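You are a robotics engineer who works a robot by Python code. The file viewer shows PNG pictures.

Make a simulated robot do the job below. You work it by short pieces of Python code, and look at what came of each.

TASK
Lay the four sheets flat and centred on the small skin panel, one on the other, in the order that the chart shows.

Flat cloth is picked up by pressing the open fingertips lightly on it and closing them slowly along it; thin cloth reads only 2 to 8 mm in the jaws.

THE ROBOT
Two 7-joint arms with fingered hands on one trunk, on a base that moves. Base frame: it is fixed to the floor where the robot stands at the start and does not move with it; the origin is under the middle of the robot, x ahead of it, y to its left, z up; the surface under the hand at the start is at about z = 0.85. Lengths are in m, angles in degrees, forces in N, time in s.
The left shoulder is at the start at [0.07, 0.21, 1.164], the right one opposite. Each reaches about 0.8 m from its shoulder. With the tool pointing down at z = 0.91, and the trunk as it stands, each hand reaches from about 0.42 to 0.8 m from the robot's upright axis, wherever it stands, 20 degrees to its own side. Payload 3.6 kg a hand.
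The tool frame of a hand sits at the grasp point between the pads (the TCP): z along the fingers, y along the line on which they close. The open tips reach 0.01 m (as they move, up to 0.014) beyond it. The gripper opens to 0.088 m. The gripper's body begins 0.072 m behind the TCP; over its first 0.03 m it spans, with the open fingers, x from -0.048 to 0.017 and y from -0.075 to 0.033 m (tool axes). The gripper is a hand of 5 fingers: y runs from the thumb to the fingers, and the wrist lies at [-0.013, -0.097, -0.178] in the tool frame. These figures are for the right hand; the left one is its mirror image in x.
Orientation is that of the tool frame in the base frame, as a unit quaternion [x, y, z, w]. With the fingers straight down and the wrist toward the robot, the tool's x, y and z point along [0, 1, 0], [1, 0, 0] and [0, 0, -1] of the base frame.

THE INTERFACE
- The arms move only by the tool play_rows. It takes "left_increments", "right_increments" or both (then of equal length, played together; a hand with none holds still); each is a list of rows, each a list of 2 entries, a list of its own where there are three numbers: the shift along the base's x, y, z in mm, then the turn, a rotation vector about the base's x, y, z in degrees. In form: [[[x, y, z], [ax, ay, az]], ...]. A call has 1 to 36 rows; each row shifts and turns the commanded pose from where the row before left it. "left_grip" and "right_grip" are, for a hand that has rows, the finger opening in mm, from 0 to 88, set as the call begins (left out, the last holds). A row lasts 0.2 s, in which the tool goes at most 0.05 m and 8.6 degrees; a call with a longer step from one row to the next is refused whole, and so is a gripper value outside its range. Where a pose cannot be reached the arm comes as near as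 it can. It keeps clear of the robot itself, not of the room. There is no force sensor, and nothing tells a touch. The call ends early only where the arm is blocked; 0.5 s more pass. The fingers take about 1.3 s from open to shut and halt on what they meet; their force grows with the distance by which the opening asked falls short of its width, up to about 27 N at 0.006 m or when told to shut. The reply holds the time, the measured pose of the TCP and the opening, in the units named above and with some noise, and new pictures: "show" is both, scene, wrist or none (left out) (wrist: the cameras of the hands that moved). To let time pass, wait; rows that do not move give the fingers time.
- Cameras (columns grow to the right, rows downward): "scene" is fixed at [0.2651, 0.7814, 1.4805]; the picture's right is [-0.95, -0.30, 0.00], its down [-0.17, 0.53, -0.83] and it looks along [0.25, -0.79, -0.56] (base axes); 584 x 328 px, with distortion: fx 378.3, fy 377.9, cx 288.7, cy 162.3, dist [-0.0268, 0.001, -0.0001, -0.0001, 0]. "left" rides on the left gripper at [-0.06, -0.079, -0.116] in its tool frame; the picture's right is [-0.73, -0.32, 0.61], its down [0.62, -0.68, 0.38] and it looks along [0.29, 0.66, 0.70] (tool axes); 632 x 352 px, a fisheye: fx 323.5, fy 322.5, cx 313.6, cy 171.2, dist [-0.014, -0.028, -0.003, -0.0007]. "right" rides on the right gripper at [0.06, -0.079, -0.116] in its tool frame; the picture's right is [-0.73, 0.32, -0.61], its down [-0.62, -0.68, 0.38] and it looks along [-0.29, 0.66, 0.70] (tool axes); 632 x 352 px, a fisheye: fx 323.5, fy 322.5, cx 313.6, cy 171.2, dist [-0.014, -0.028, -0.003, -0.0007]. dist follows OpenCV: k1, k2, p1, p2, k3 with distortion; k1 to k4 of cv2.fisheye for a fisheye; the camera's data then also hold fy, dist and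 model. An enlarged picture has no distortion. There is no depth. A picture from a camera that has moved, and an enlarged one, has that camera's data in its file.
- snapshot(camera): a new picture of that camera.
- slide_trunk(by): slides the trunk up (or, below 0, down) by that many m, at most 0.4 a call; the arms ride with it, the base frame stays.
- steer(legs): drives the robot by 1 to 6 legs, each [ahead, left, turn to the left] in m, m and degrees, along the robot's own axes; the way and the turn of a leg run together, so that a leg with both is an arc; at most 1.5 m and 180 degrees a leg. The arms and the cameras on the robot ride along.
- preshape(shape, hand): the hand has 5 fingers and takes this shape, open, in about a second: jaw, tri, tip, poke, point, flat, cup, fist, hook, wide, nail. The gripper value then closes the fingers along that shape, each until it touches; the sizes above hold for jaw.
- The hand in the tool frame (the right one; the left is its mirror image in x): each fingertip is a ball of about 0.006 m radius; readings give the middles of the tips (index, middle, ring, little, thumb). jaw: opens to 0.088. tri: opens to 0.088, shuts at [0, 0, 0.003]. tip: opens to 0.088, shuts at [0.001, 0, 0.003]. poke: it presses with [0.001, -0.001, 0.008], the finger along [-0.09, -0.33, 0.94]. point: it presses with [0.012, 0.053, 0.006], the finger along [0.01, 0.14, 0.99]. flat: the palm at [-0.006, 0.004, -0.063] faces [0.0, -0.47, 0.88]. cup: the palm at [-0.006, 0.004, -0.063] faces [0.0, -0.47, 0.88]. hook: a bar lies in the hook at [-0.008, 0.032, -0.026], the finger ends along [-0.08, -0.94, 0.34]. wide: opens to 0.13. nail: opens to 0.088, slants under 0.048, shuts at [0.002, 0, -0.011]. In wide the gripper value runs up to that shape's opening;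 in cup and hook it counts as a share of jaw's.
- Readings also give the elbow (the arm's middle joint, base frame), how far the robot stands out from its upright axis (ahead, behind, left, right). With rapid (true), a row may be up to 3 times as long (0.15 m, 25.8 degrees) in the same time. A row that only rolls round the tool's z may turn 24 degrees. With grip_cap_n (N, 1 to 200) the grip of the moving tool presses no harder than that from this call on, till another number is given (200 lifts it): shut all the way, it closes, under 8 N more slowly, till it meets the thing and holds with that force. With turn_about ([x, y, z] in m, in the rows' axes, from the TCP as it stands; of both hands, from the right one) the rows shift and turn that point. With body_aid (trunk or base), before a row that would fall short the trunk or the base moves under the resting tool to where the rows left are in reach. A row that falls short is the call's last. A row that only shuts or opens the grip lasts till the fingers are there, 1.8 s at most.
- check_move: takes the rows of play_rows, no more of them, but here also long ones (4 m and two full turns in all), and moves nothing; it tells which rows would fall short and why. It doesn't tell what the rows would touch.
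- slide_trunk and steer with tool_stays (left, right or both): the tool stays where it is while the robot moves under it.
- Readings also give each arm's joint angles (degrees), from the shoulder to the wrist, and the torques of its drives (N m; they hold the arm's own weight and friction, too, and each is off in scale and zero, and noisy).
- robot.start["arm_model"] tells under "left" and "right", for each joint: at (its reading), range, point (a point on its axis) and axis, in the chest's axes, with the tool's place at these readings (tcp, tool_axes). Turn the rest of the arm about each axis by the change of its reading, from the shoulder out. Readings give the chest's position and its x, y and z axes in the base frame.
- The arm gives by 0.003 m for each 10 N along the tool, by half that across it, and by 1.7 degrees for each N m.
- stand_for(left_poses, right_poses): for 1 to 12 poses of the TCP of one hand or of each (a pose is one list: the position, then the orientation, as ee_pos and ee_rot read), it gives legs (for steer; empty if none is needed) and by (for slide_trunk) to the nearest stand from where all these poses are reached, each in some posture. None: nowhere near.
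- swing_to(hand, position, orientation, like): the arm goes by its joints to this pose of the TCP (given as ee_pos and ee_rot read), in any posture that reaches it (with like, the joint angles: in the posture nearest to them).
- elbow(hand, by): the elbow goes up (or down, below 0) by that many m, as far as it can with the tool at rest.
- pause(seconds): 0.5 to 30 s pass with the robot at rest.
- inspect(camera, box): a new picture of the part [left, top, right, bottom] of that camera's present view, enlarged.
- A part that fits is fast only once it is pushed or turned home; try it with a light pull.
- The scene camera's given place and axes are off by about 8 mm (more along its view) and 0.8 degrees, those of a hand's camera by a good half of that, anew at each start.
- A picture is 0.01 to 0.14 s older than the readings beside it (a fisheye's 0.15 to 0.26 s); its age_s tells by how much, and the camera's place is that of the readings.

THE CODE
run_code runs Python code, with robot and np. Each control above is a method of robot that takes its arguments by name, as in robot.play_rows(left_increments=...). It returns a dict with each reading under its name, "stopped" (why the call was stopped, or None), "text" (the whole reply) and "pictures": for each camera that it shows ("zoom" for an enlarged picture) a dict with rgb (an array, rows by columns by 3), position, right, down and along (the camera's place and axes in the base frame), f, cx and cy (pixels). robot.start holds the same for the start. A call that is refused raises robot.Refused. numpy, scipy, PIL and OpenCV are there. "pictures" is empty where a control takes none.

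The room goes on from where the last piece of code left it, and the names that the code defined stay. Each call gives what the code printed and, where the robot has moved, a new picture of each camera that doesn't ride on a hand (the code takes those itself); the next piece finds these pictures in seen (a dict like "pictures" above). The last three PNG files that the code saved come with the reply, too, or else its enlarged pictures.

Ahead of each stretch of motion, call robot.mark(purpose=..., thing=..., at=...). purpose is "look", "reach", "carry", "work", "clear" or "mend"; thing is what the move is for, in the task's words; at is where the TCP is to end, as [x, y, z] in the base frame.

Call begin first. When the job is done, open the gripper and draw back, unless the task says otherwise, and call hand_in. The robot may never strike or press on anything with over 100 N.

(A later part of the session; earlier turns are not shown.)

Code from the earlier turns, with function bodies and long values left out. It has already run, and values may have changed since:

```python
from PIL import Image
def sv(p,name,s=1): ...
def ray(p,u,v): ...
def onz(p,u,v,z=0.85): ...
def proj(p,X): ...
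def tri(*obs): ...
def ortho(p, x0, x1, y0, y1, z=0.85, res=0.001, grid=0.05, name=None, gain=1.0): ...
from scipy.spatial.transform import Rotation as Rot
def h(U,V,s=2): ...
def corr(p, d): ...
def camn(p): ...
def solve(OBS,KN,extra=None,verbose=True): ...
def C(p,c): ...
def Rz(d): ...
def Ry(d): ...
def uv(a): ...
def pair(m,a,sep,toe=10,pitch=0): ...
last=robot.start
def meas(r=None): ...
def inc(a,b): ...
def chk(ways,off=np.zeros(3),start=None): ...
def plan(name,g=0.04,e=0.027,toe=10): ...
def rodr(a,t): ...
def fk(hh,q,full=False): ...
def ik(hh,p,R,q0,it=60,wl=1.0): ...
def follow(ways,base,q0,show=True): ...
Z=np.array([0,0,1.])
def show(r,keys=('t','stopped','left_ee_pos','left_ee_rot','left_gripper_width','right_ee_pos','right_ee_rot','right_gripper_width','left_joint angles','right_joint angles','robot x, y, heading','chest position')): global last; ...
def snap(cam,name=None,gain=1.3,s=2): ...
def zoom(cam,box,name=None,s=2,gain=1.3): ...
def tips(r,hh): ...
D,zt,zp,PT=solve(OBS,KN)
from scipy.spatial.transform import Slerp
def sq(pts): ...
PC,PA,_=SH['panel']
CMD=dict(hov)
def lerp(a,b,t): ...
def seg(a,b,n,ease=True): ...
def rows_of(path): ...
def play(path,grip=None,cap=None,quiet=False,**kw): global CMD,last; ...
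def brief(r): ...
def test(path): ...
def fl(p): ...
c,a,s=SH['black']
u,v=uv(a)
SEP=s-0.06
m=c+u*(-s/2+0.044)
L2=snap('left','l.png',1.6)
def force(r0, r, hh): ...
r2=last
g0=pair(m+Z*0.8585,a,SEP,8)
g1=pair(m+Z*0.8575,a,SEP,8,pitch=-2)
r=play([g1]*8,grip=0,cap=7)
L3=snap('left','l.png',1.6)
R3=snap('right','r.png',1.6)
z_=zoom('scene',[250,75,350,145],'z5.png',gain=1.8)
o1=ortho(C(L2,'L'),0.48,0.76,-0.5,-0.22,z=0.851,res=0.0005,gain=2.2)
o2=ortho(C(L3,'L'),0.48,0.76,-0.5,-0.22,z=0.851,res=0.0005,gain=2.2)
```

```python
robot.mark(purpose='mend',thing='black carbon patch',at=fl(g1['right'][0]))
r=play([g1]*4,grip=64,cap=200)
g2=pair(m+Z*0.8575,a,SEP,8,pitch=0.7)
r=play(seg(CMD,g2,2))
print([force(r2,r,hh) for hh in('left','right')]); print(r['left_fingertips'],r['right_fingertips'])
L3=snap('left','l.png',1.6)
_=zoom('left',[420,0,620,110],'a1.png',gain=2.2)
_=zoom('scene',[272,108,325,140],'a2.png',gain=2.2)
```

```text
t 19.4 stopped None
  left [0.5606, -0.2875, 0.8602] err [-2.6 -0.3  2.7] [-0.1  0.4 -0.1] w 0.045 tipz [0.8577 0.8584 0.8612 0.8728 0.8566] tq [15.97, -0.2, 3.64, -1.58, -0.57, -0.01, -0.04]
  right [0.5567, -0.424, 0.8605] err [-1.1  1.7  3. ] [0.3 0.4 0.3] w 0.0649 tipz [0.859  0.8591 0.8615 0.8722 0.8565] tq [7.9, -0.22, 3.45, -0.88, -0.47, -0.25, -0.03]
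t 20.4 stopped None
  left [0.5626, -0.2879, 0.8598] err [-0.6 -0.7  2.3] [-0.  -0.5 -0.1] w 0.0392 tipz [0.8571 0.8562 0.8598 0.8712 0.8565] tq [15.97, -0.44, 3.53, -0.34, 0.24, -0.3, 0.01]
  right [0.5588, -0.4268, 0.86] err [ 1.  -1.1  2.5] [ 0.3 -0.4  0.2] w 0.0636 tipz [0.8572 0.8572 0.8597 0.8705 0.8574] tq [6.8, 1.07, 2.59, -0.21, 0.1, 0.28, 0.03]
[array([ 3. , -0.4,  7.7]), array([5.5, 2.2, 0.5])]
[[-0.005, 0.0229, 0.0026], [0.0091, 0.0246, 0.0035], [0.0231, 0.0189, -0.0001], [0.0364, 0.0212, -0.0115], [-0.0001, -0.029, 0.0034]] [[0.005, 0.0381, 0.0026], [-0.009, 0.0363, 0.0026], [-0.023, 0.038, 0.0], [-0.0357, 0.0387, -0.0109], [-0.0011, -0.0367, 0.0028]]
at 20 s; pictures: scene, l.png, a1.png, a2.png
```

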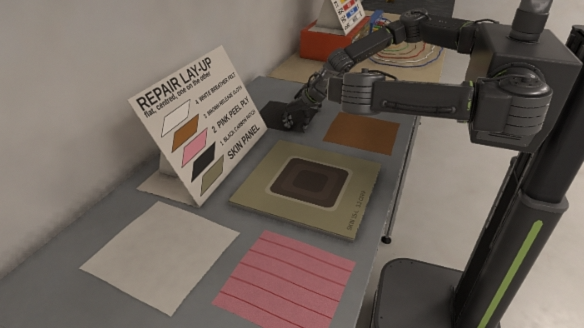

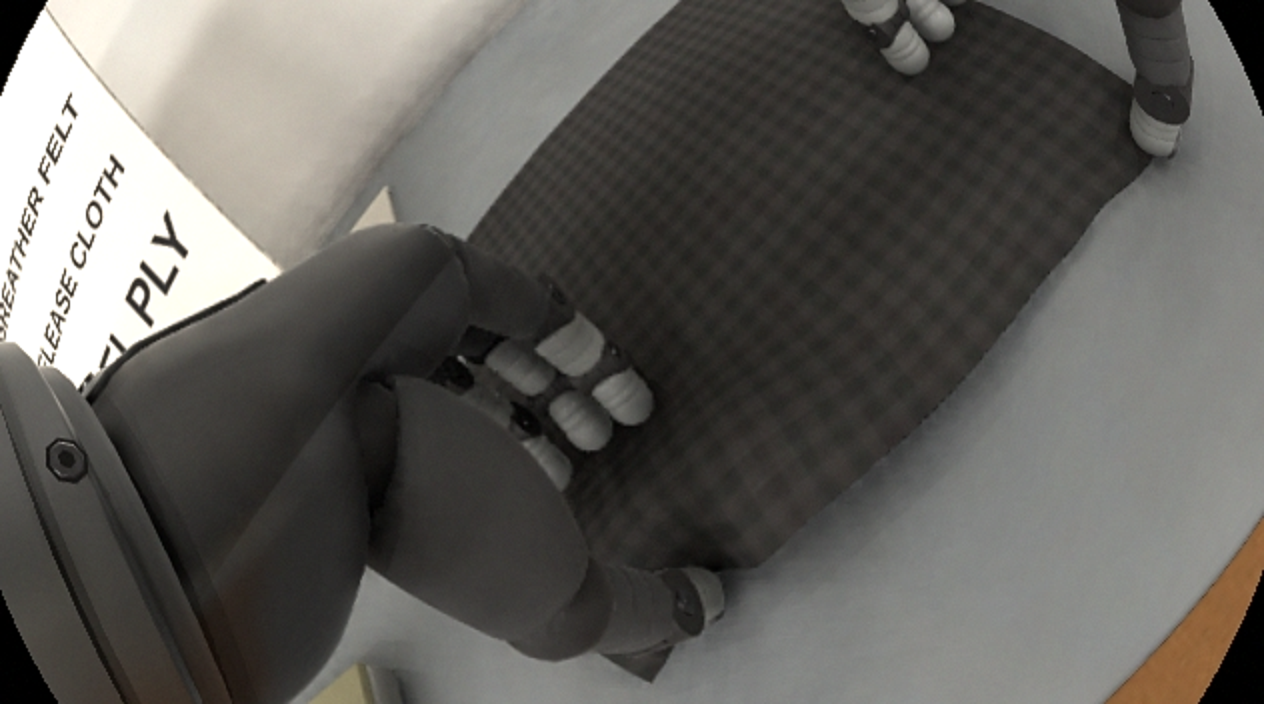

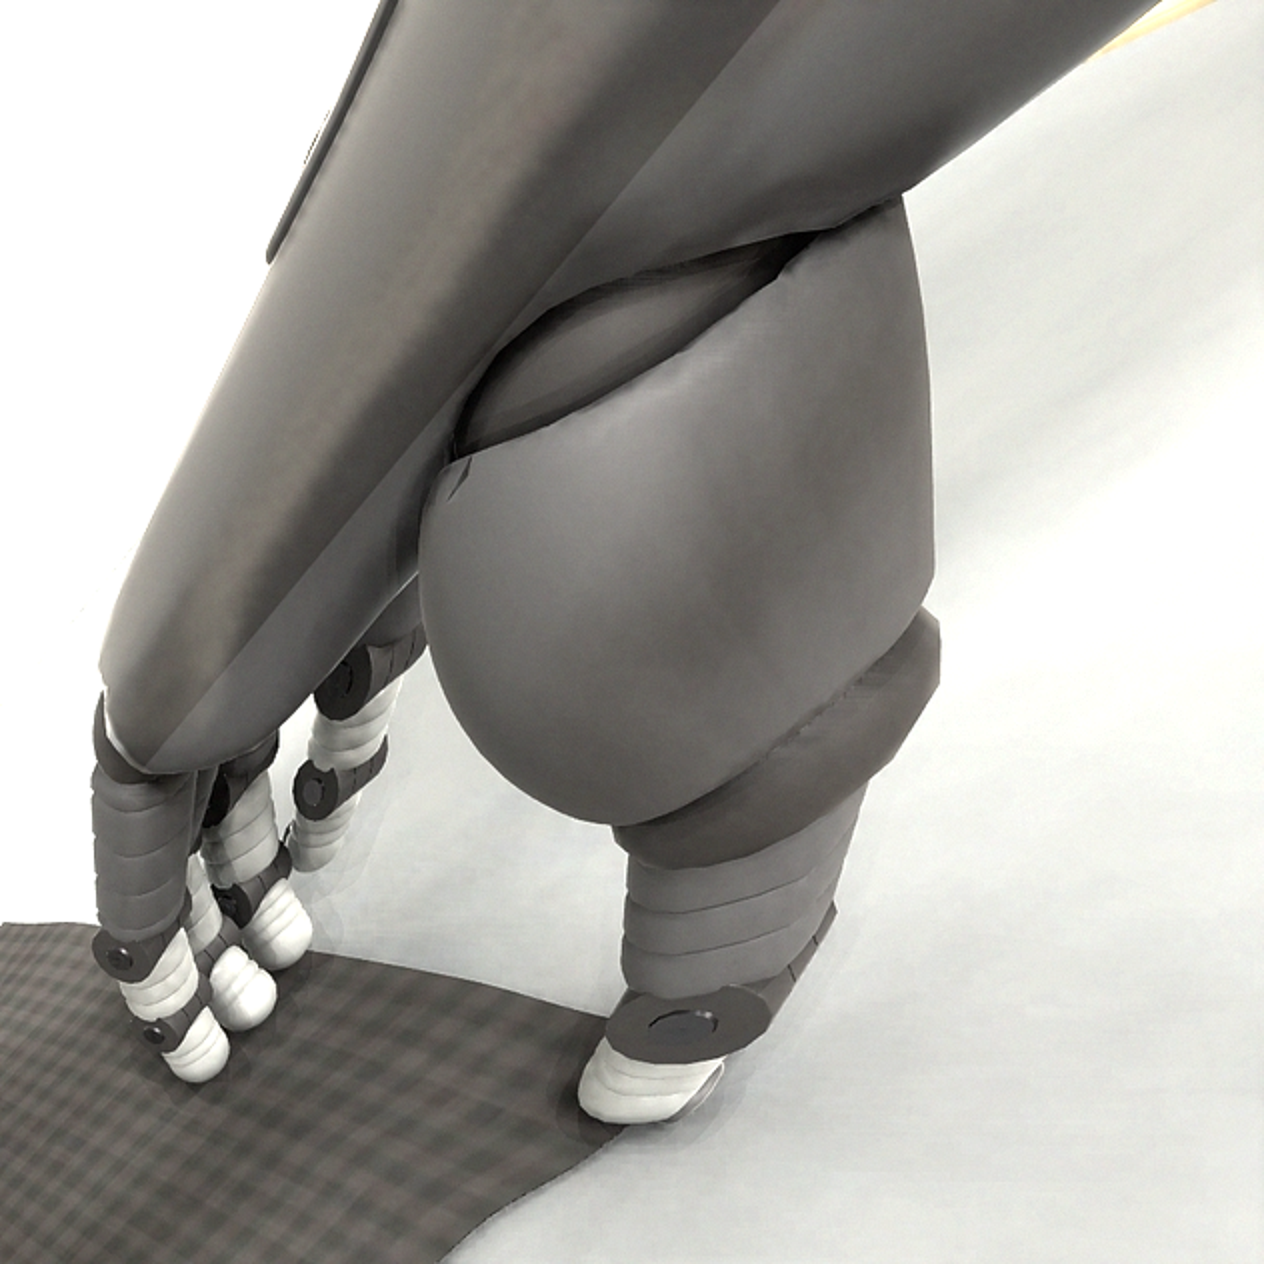

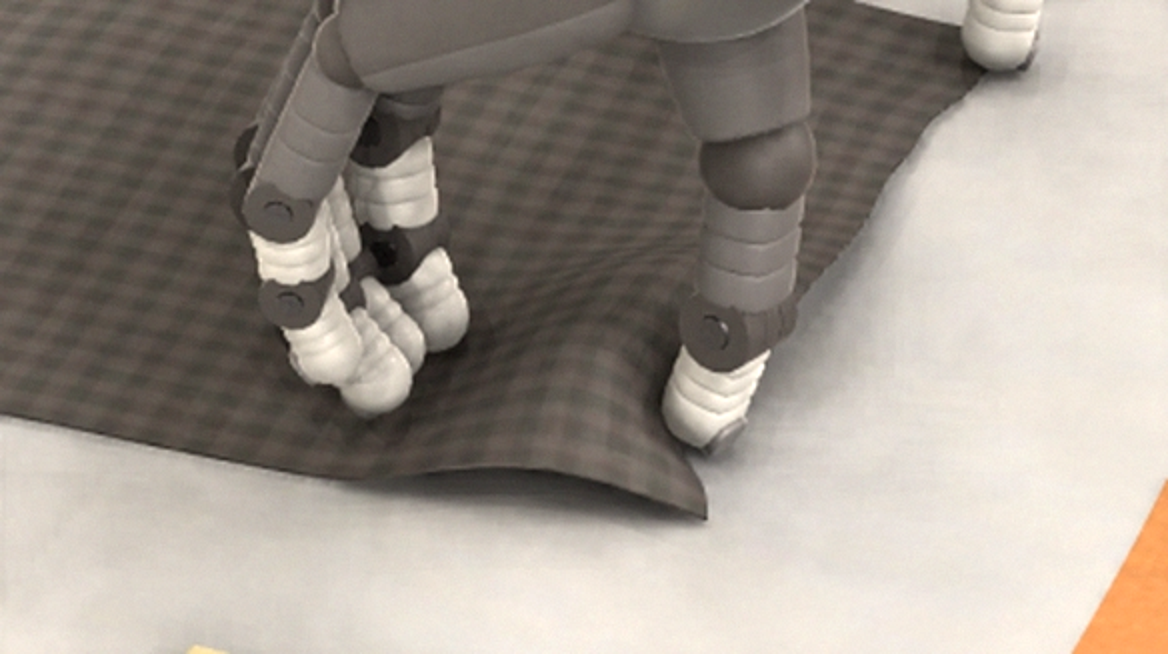

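```python
robot.mark(purpose='reach',thing='black carbon patch',at=fl(g2['right'][0]))
r=play([g2]*7,grip=0,cap=7)
print([force(r2,r,hh) for hh in('left','right')]); print(r['left_fingertips'],r['right_fingertips'])
L3=snap('left','l.png',1.8); R3=snap('right','r.png',1.8)
_=zoom('scene',[272,105,325,140],'a2.png',gain=2.2)
```

```text
t 22.6 stopped None
  left [0.5626, -0.2873, 0.8593] err [-0.6 -0.1  1.8] [-0.4 -0.3 -0.1] w 0.0132 tipz [0.858  0.8566 0.8592 0.8689 0.8596] tq [15.98, 0.17, 3.9, -1.06, 0.09, -0.35, -0.16]
  right [0.5583, -0.424, 0.8605] err [0.5 1.7 3. ] [ 0.4 -0.2  0.2] w 0.0211 tipz [0.8577 0.857  0.8597 0.8706 0.8585] tq [6.81, 1.31, 2.07, -1.34, 0.02, 0.86, -0.11]
[array([ 0.9, -0. ,  8.4]), array([2.9, 3.3, 2.4])]
[[-0.0054, 0.0083, 0.0013], [0.0097, 0.0104, 0.0026], [0.0228, 0.0062, -0.0001], [0.0361, 0.0094, -0.0099], [0.0006, -0.0084, -0.0003]] [[0.0049, 0.0166, 0.0027], [-0.0086, 0.015, 0.0033], [-0.0233, 0.0063, 0.0005], [-0.0362, 0.0127, -0.0105], [0.0001, -0.0166, 0.0021]]
at 24 s; pictures: scene, l.png, r.png, a2.png
```

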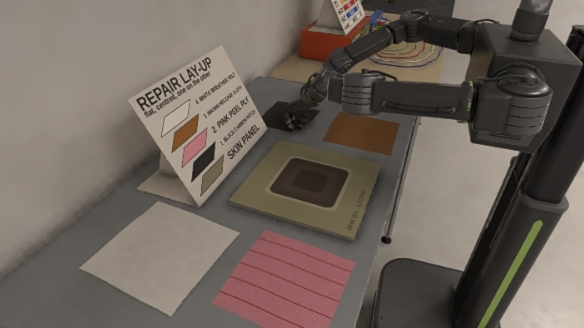

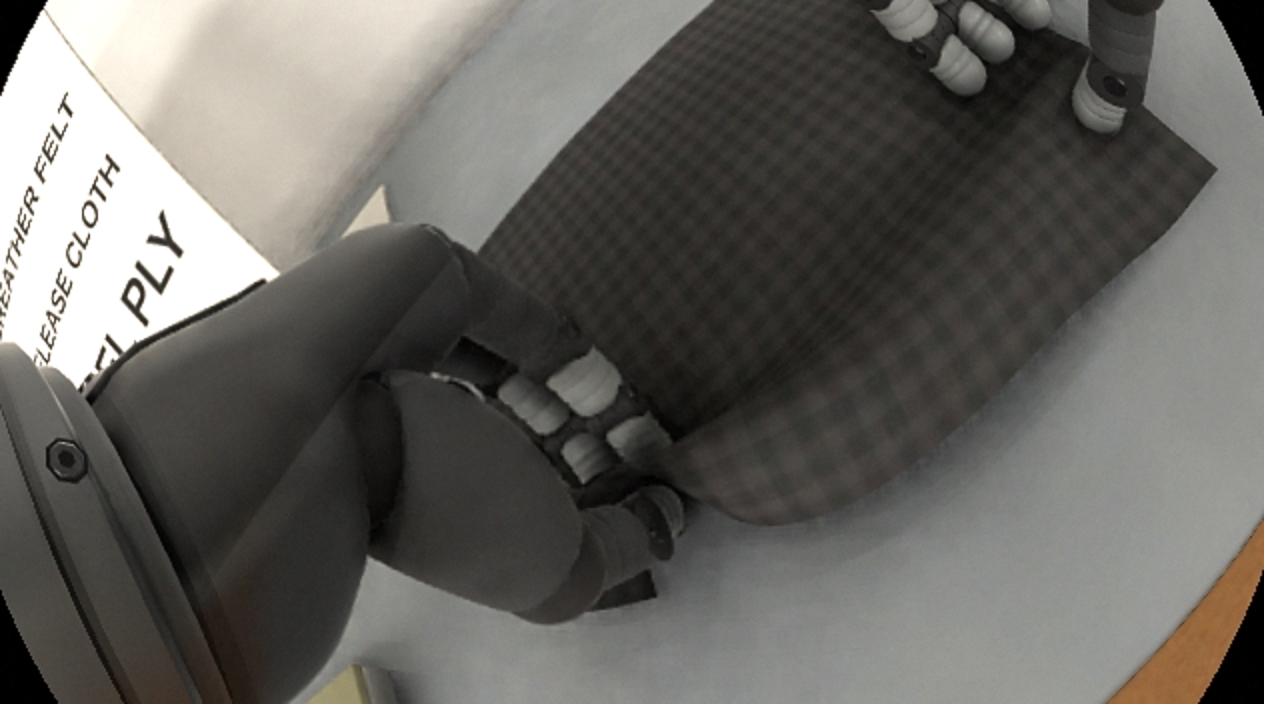

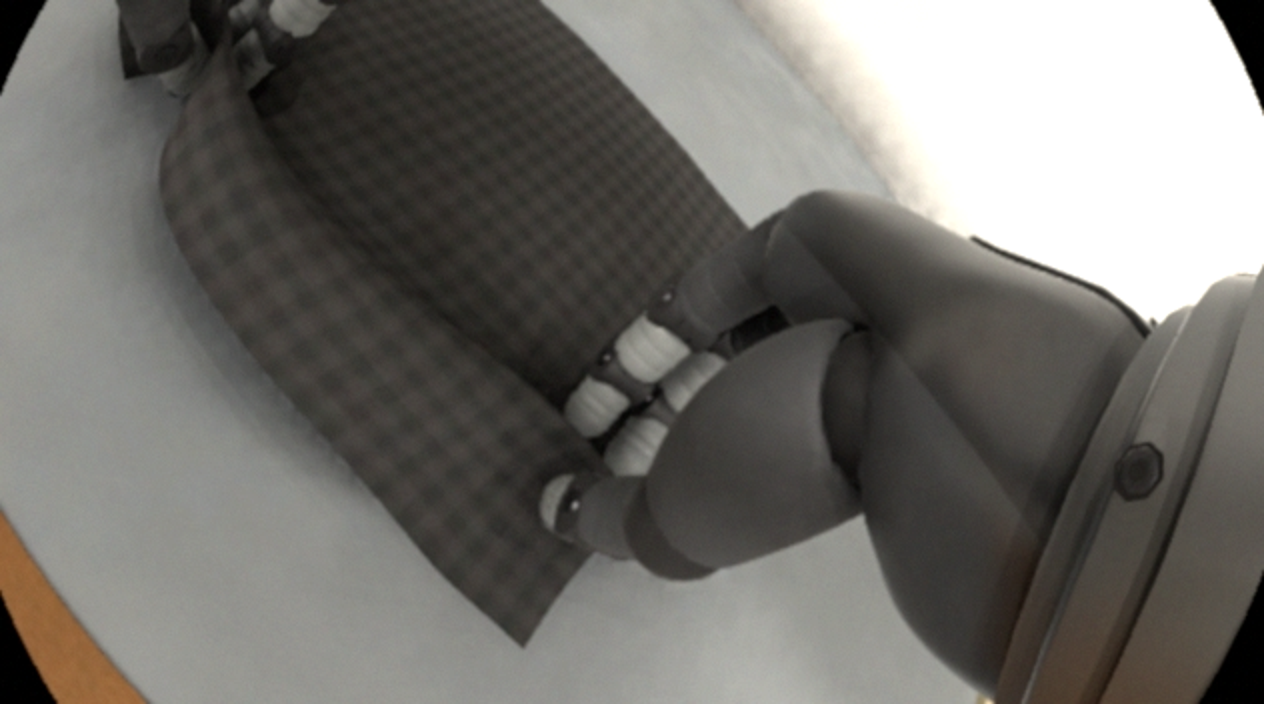

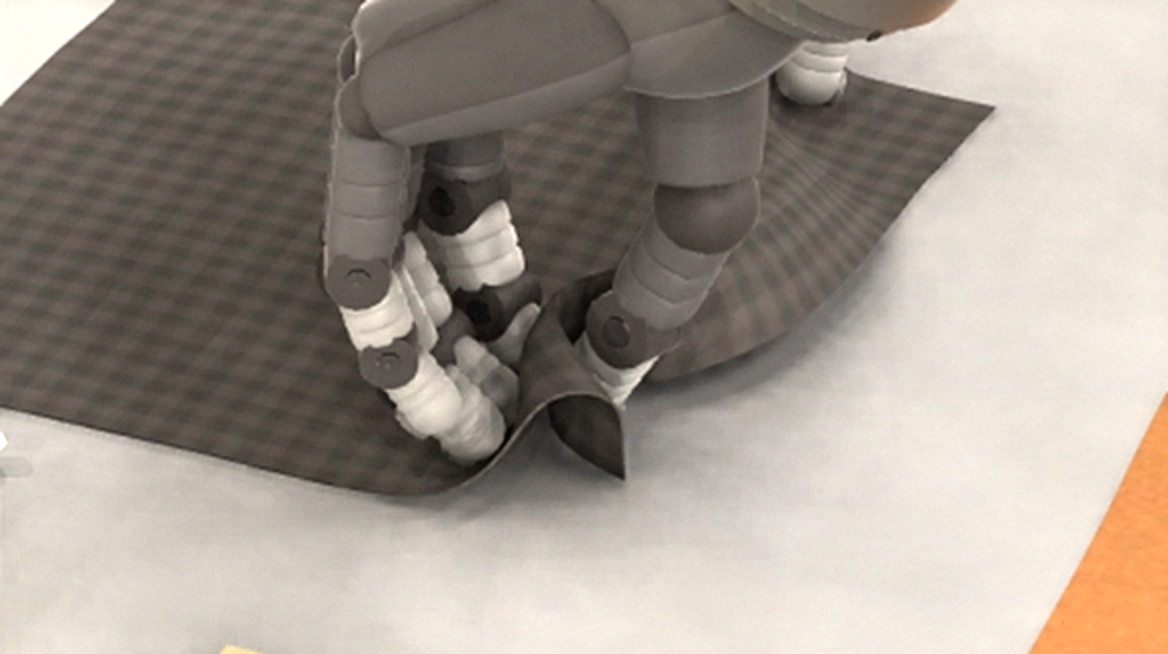

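```python
_=zoom('left',[430,0,620,110],'a1.png',gain=2.2)
_=zoom('right',[230,170,350,330],'a2.png',gain=2.2,s=1)
rr=robot.snapshot(camera='scene'); print({k:v for k,v in rr.items() if k not in('pictures',)})
```

```text
{'stopped': None, 'text': 'taken', 'taken': ''}
at 24 s; pictures: a1.png, a2.png
```

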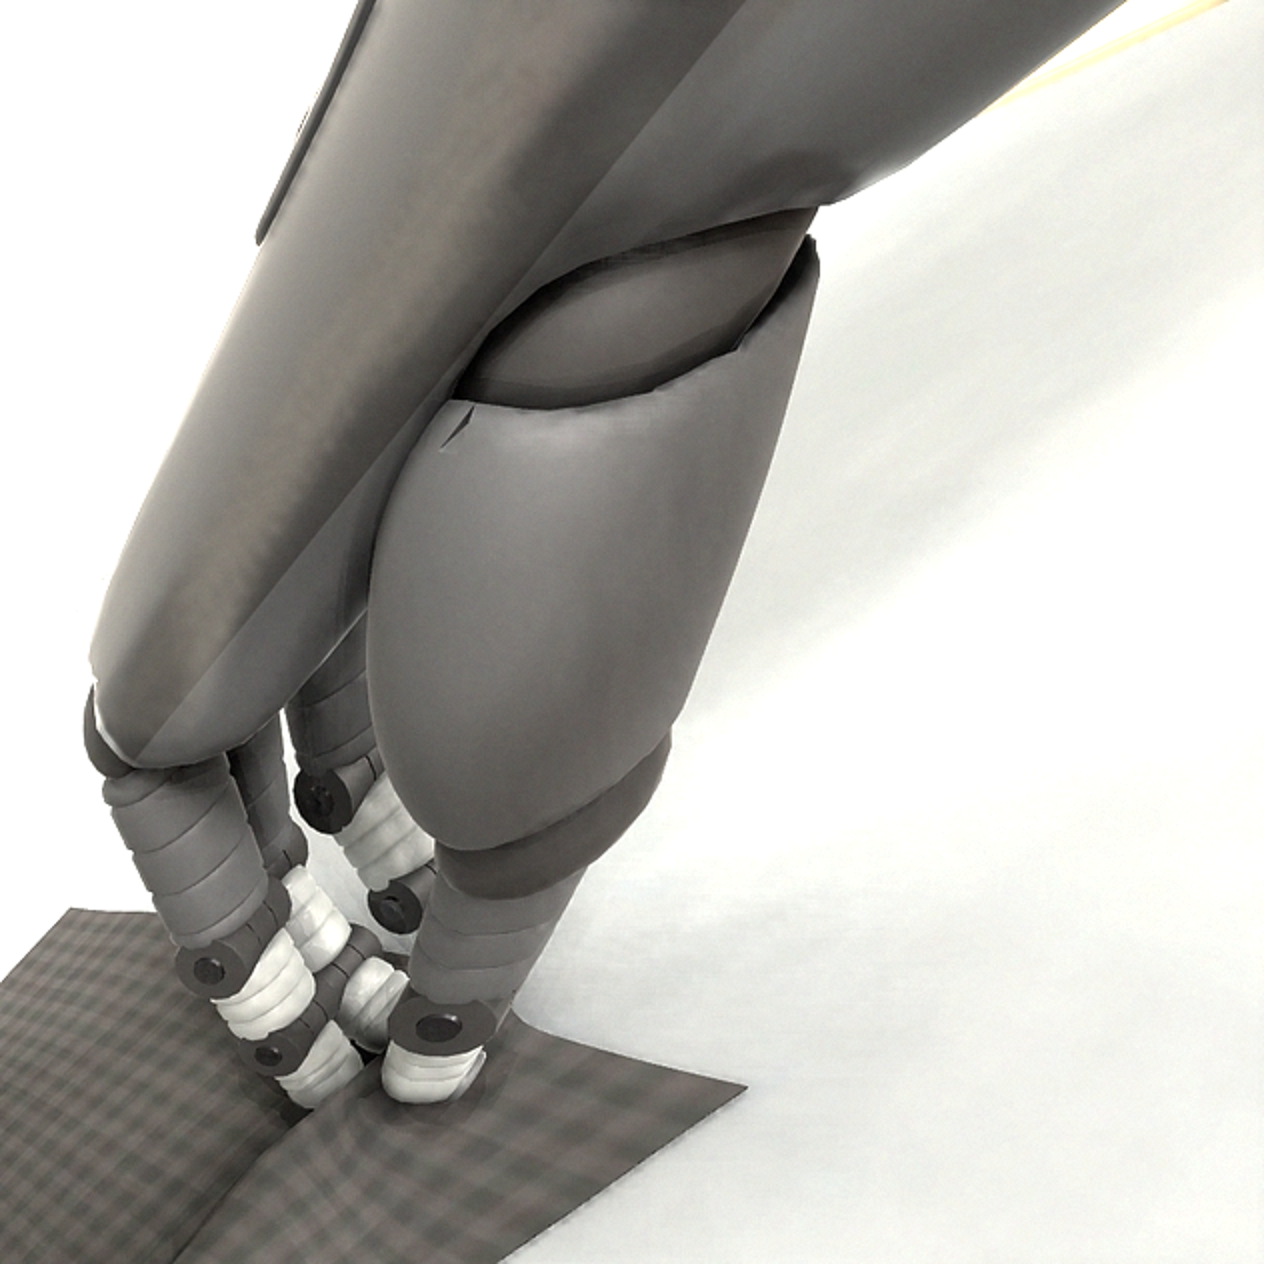

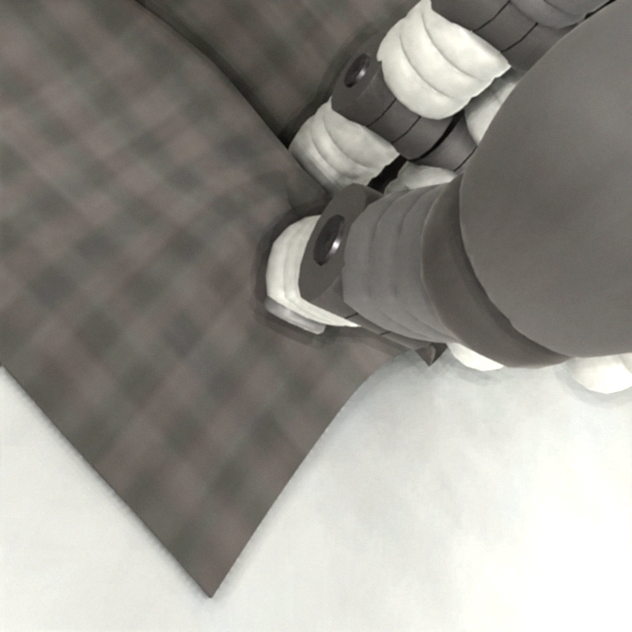

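```python
r=play([g2]*2,grip=0,cap=15)
print(r['left_fingertips'],r['right_fingertips'])
_=zoom('left',[470,0,600,100],'a1.png',gain=2.2)
_=zoom('right',[20,0,150,100],'a2.png',gain=2.2)
```

```text
t 24.7 stopped None
  left [0.5626, -0.2875, 0.86] err [-0.6 -0.3  2.5] [-0.4 -0.3 -0.1] w 0.0043 tipz [0.8575 0.8573 0.8593 0.8691 0.86  ] tq [15.19, 0.49, 3.22, -0.7, 0.41, -0.4, -0.17]
  right [0.5572, -0.4257, 0.8625] err [-0.6 -0.   5. ] [ 0.3 -0.   0.2] w 0.0 tipz [0.8582 0.8581 0.8625 0.8719 0.8582] tq [5.17, 0.79, 1.27, -0.46, 0.25, 0.39, -0.05]
[[-0.0073, 0.0056, 0.0025], [0.0091, 0.0051, 0.0026], [0.0231, 0.0017, 0.0005], [0.0359, 0.0036, -0.0094], [-0.0024, -0.0039, 0.0]] [[0.0043, 0.0056, 0.0043], [-0.0079, 0.0037, 0.0043], [-0.0224, -0.001, -0.0001], [-0.0356, 0.0007, -0.0096], [0.0012, -0.0062, 0.0044]]
at 25 s; pictures: scene, a1.png, a2.png
```

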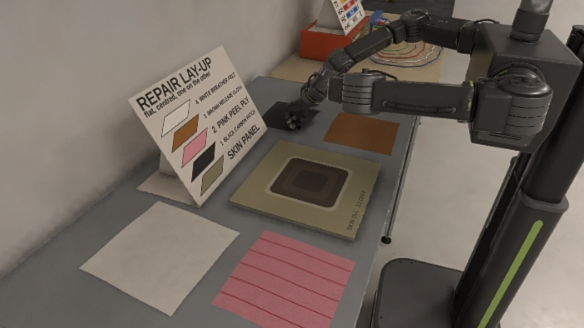

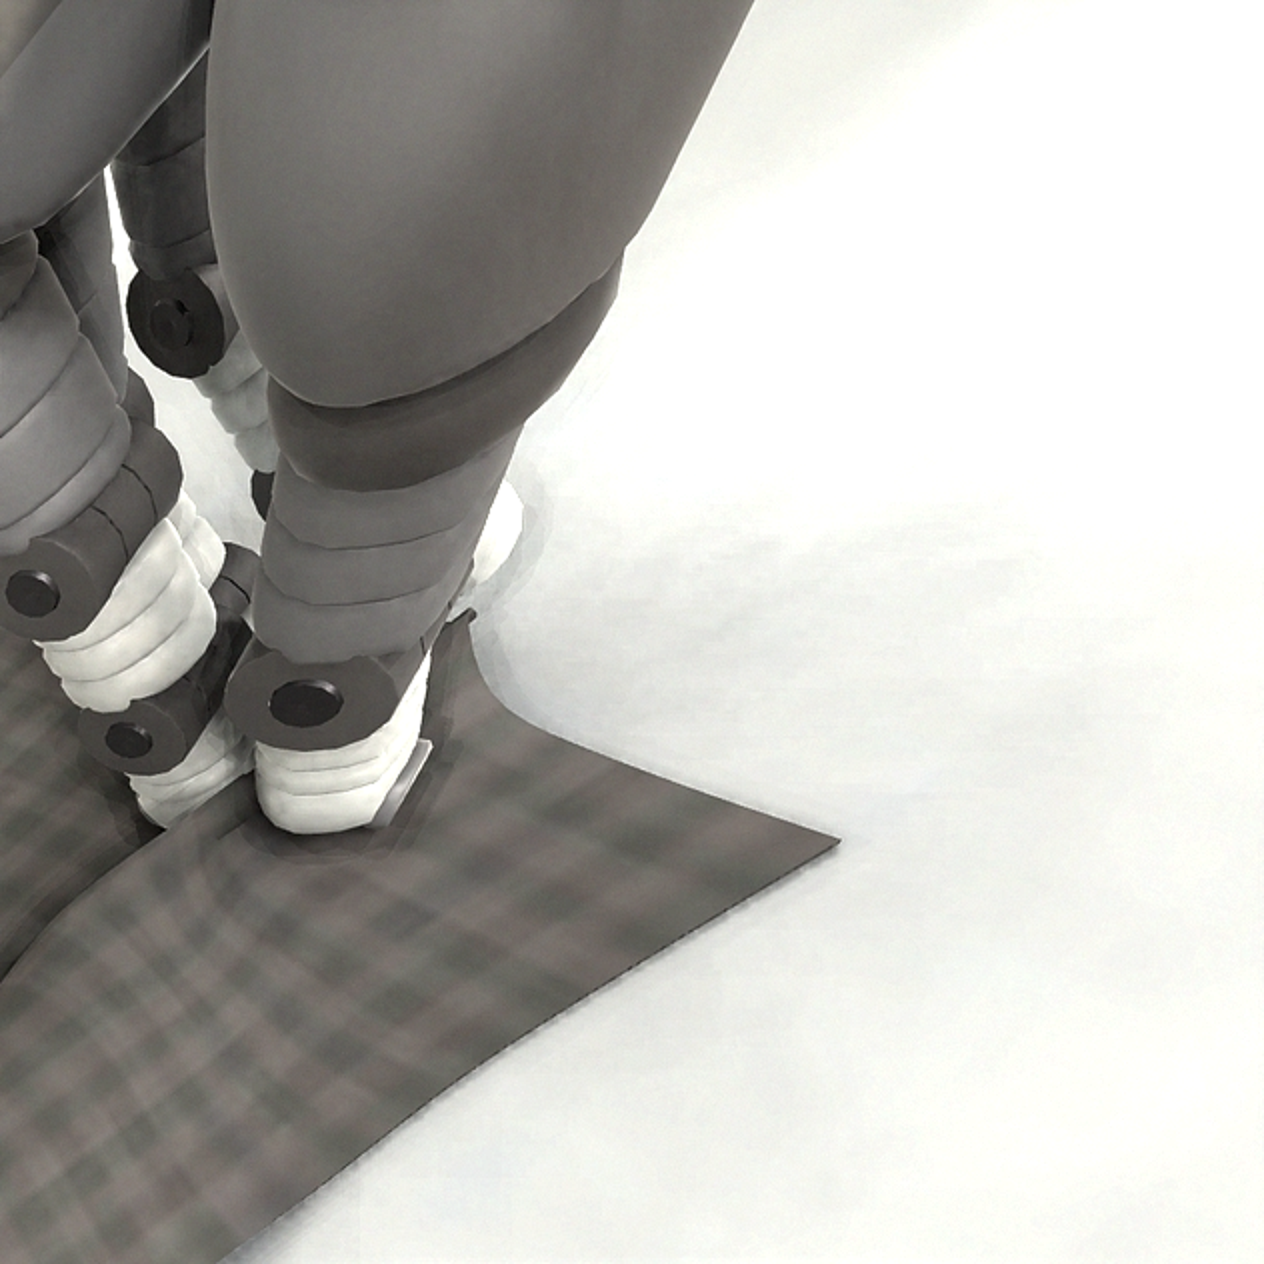

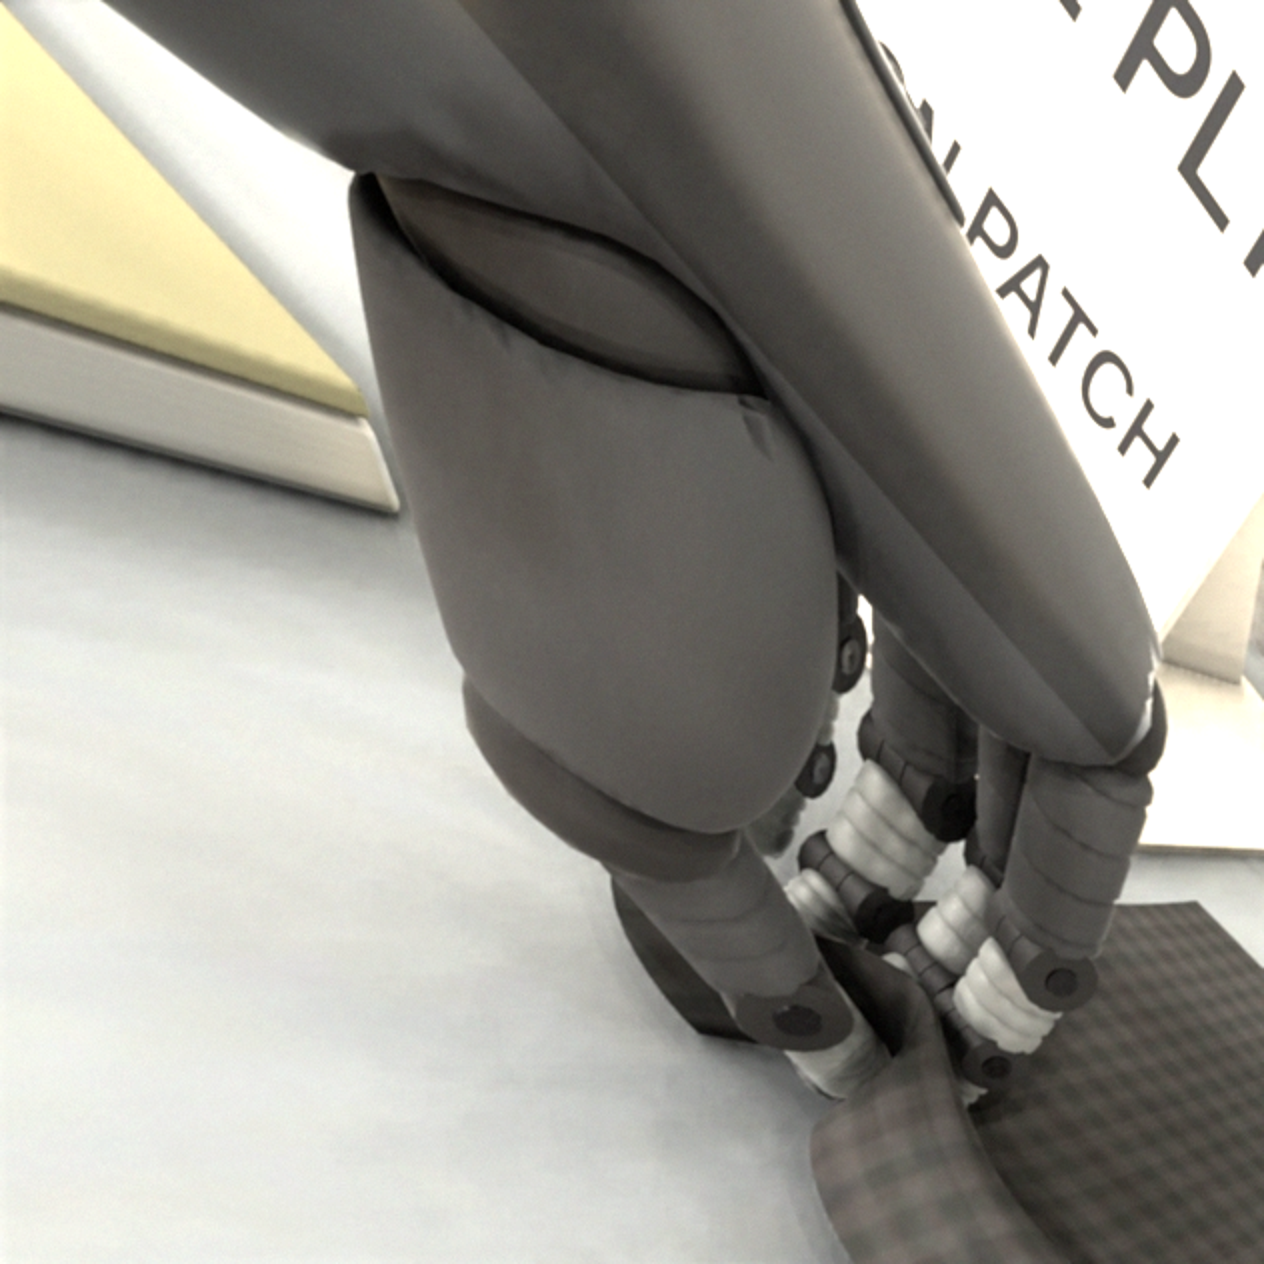

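```python
up1=pair(m+Z*0.90+u*0.01,a,SEP,8,pitch=0)
robot.mark(purpose='carry',thing='black carbon patch',at=fl(PC-uv(PA)[0]*0.06-uv(PA)[1]*SEP/2+Z*0.878))
r=play(seg(CMD,up1,5))
L4=snap('left','l.png',1.8); R4=snap('right','r.png',1.8)
_=zoom('scene',[255,85,335,140],'a2.png',gain=2.2)
```

```text
t 26.3 stopped None
  left [0.5719, -0.2881, 0.8997] err [-1.3 -0.5 -0.3] [ 0.   0.3 -0.1] w 0.0 tipz [0.8953 0.8963 0.8995 0.9091 0.8986] tq [21.01, -0.16, 7.17, -1.75, -0.48, -0.03, -0.09]
  right [0.5682, -0.4248, 0.9013] err [0.4 1.3 1.3] [-0.   0.3  0.3] w 0.0 tipz [0.897  0.897  0.9014 0.9109 0.8969] tq [9.27, -0.13, 4.64, -1.21, -0.48, -0.18, -0.04]
at 26 s; pictures: scene, l.png, r.png, a2.png
```

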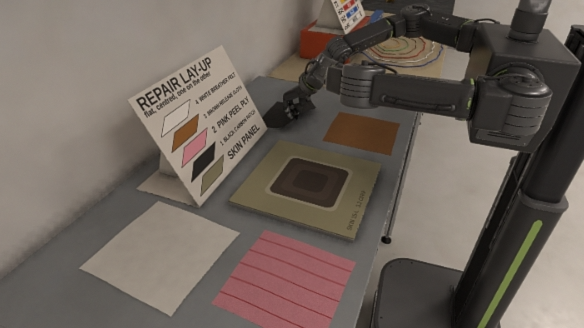

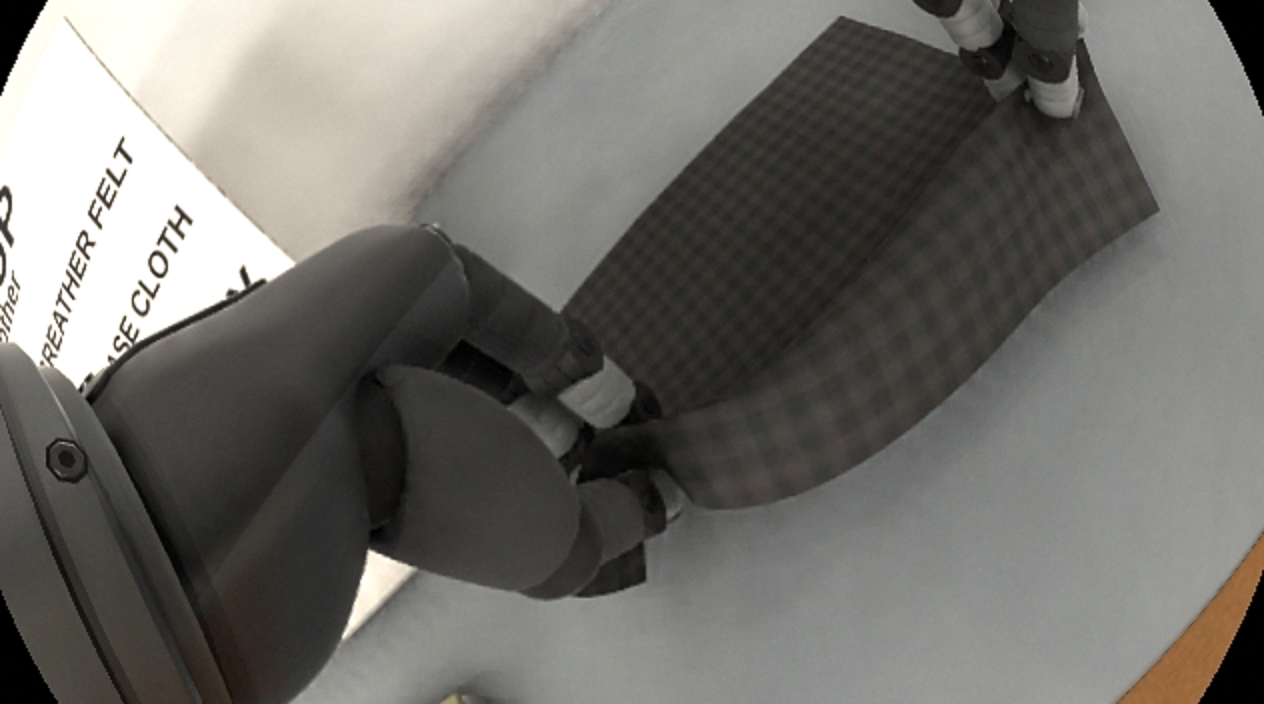

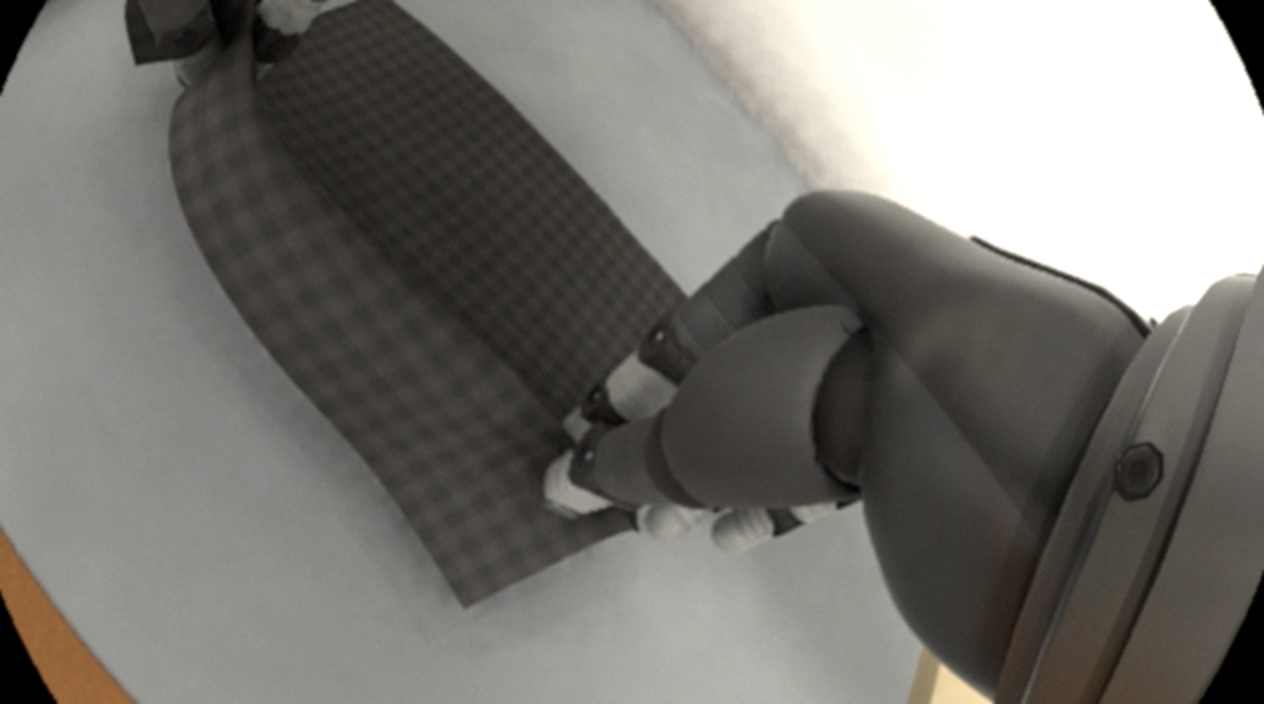

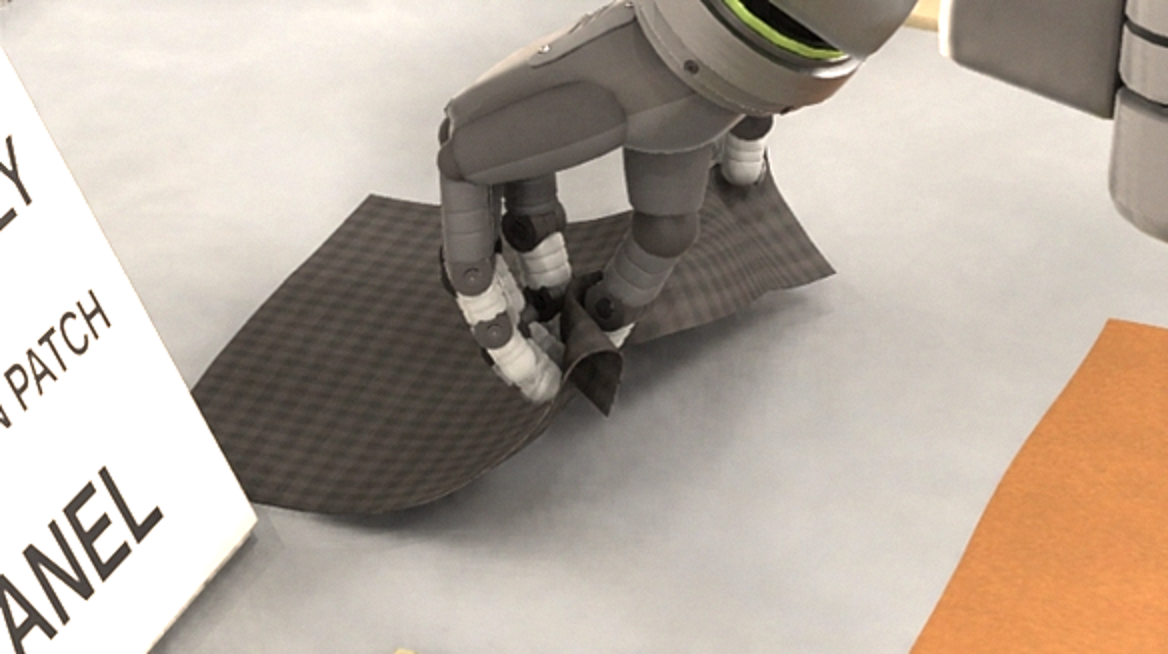

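```python
print('fr',tri((C(L4,'L'),*h(840,16)),(C(_,'S'),*h(371,194))))
print('nr',tri((C(L4,'L'),*h(1160,210)),(C(_,'S'),*h(836,272)),(C(R4,'R'),*h(466,608))))
print('nl',tri((C(L4,'L'),*h(647,582)),(C(_,'S'),*h(609,416)),(C(R4,'R'),*h(135,65))))
o1=ortho(C(L4,'L'),0.48,0.76,-0.5,-0.22,z=0.851,res=0.0005,gain=2.2)
o2=ortho(C(R4,'R'),0.48,0.76,-0.5,-0.22,z=0.851,res=0.0005,gain=2.2)
Image.fromarray(np.hstack([o1,o2])).save('o.png')
def spline(keys,n):
    # smooth path through key poses (first = CMD), eased at both ends
    from scipy.interpolate import PchipInterpolator, CubicSpline
    d=[0]
    for k0,k1 in zip(keys,keys[1:]): d.append(d[-1]+max(max(np.linalg.norm(k1[hh][0]-k0[hh][0]),0.2*(k1[hh][1]*k0[hh][1].inv()).magnitude()) for hh in k1)+1e-6)
    d=np.array(d)/d[-1]; ts=np.arange(1,n+1)/n; ts=0.4*ts+0.6*(1-np.cos(np.pi*ts))/2
    out=[{} for t in ts]
    for hh in keys[-1]:
        P=PchipInterpolator(d,np.array([k[hh][0] for k in keys]))(ts)
        Rr=Slerp(d,Rot.concatenate([k[hh][1] for k in keys]))(np.clip(ts,0,1))
        for i in range(n): out[i][hh]=(P[i],Rr[i])
    return out
U,V=uv(PA)
k1=pair(np.array([0.55,-0.35,1.02]),a,SEP,8)
k2=pair(np.array([0.51,-0.26,1.06]),a,SEP,8)
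k3=pair(PC+U*0.04+Z*1.06,PA+4,SEP,8)
path=spline([CMD,k1,k2,k3],20)
print(test(path))
```

```text
fr (array([ 0.69139661, -0.45322251,  0.85324452]), [0.0016, 0.0016])
nr (array([ 0.53403565, -0.43173874,  0.8624885 ]), [0.001, 0.0018, 0.0011])
nl (array([ 0.55942142, -0.27114537,  0.89015923]), [0.0018, 0.002, 0.0016])
every row is in reach
at 26 s; pictures: scene, o.png
```

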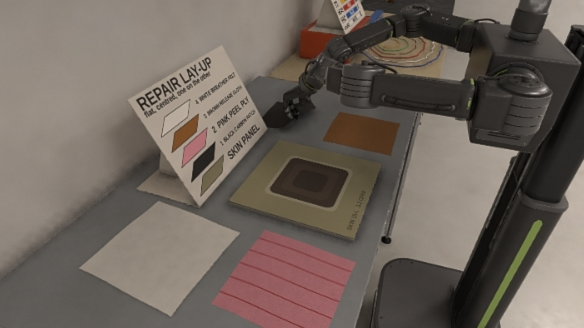

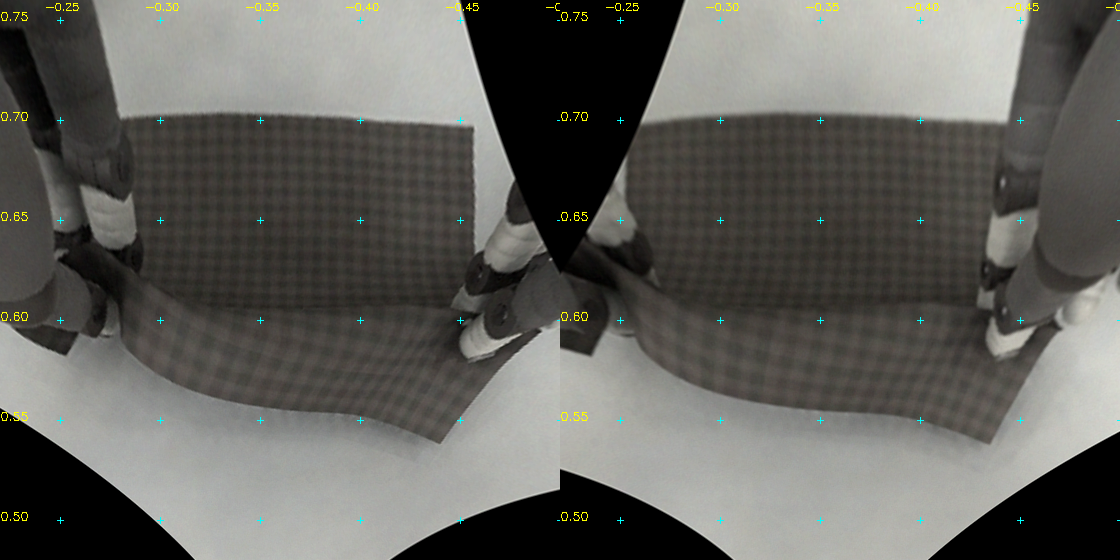

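```python
k1=pair(np.array([0.56,-0.345,1.0]),a,SEP,8)
k2=pair(np.array([0.53,-0.26,1.035]),a,SEP,8)
k3=pair(PC+U*0.07+Z*1.025,PA,SEP,8)
path=spline([CMD,k1,k2,k3],20)
print(test(path))
r=play(path)
L5=snap('left','l.png',1.8); R5=snap('right','r.png',1.8)
Z6=zoom('scene',[205,70,405,240],'a2.png',gain=1.8)
```

```text
every row is in reach

t 31.6 stopped None
  left [0.5117, 0.0661, 1.0249] err [-1.7  0.5 -0.1] [-0.2  0.1 -0. ] w 0.0 tipz [1.0205 1.0215 1.0245 1.0341 1.0238] tq [14.35, -2.22, 8.77, -1.17, -0.21, 0.29, -0.07]
  right [0.5012, -0.07, 1.0265] err [-1.1  2.6  1.5] [-0.2  0.2 -0.2] w 0.0 tipz [1.0222 1.0222 1.0267 1.0362 1.0221] tq [9.25, 1.61, 4.04, -3.29, -0.6, -0.1, -0.01]
at 32 s; pictures: scene, l.png, r.png, a2.png
```

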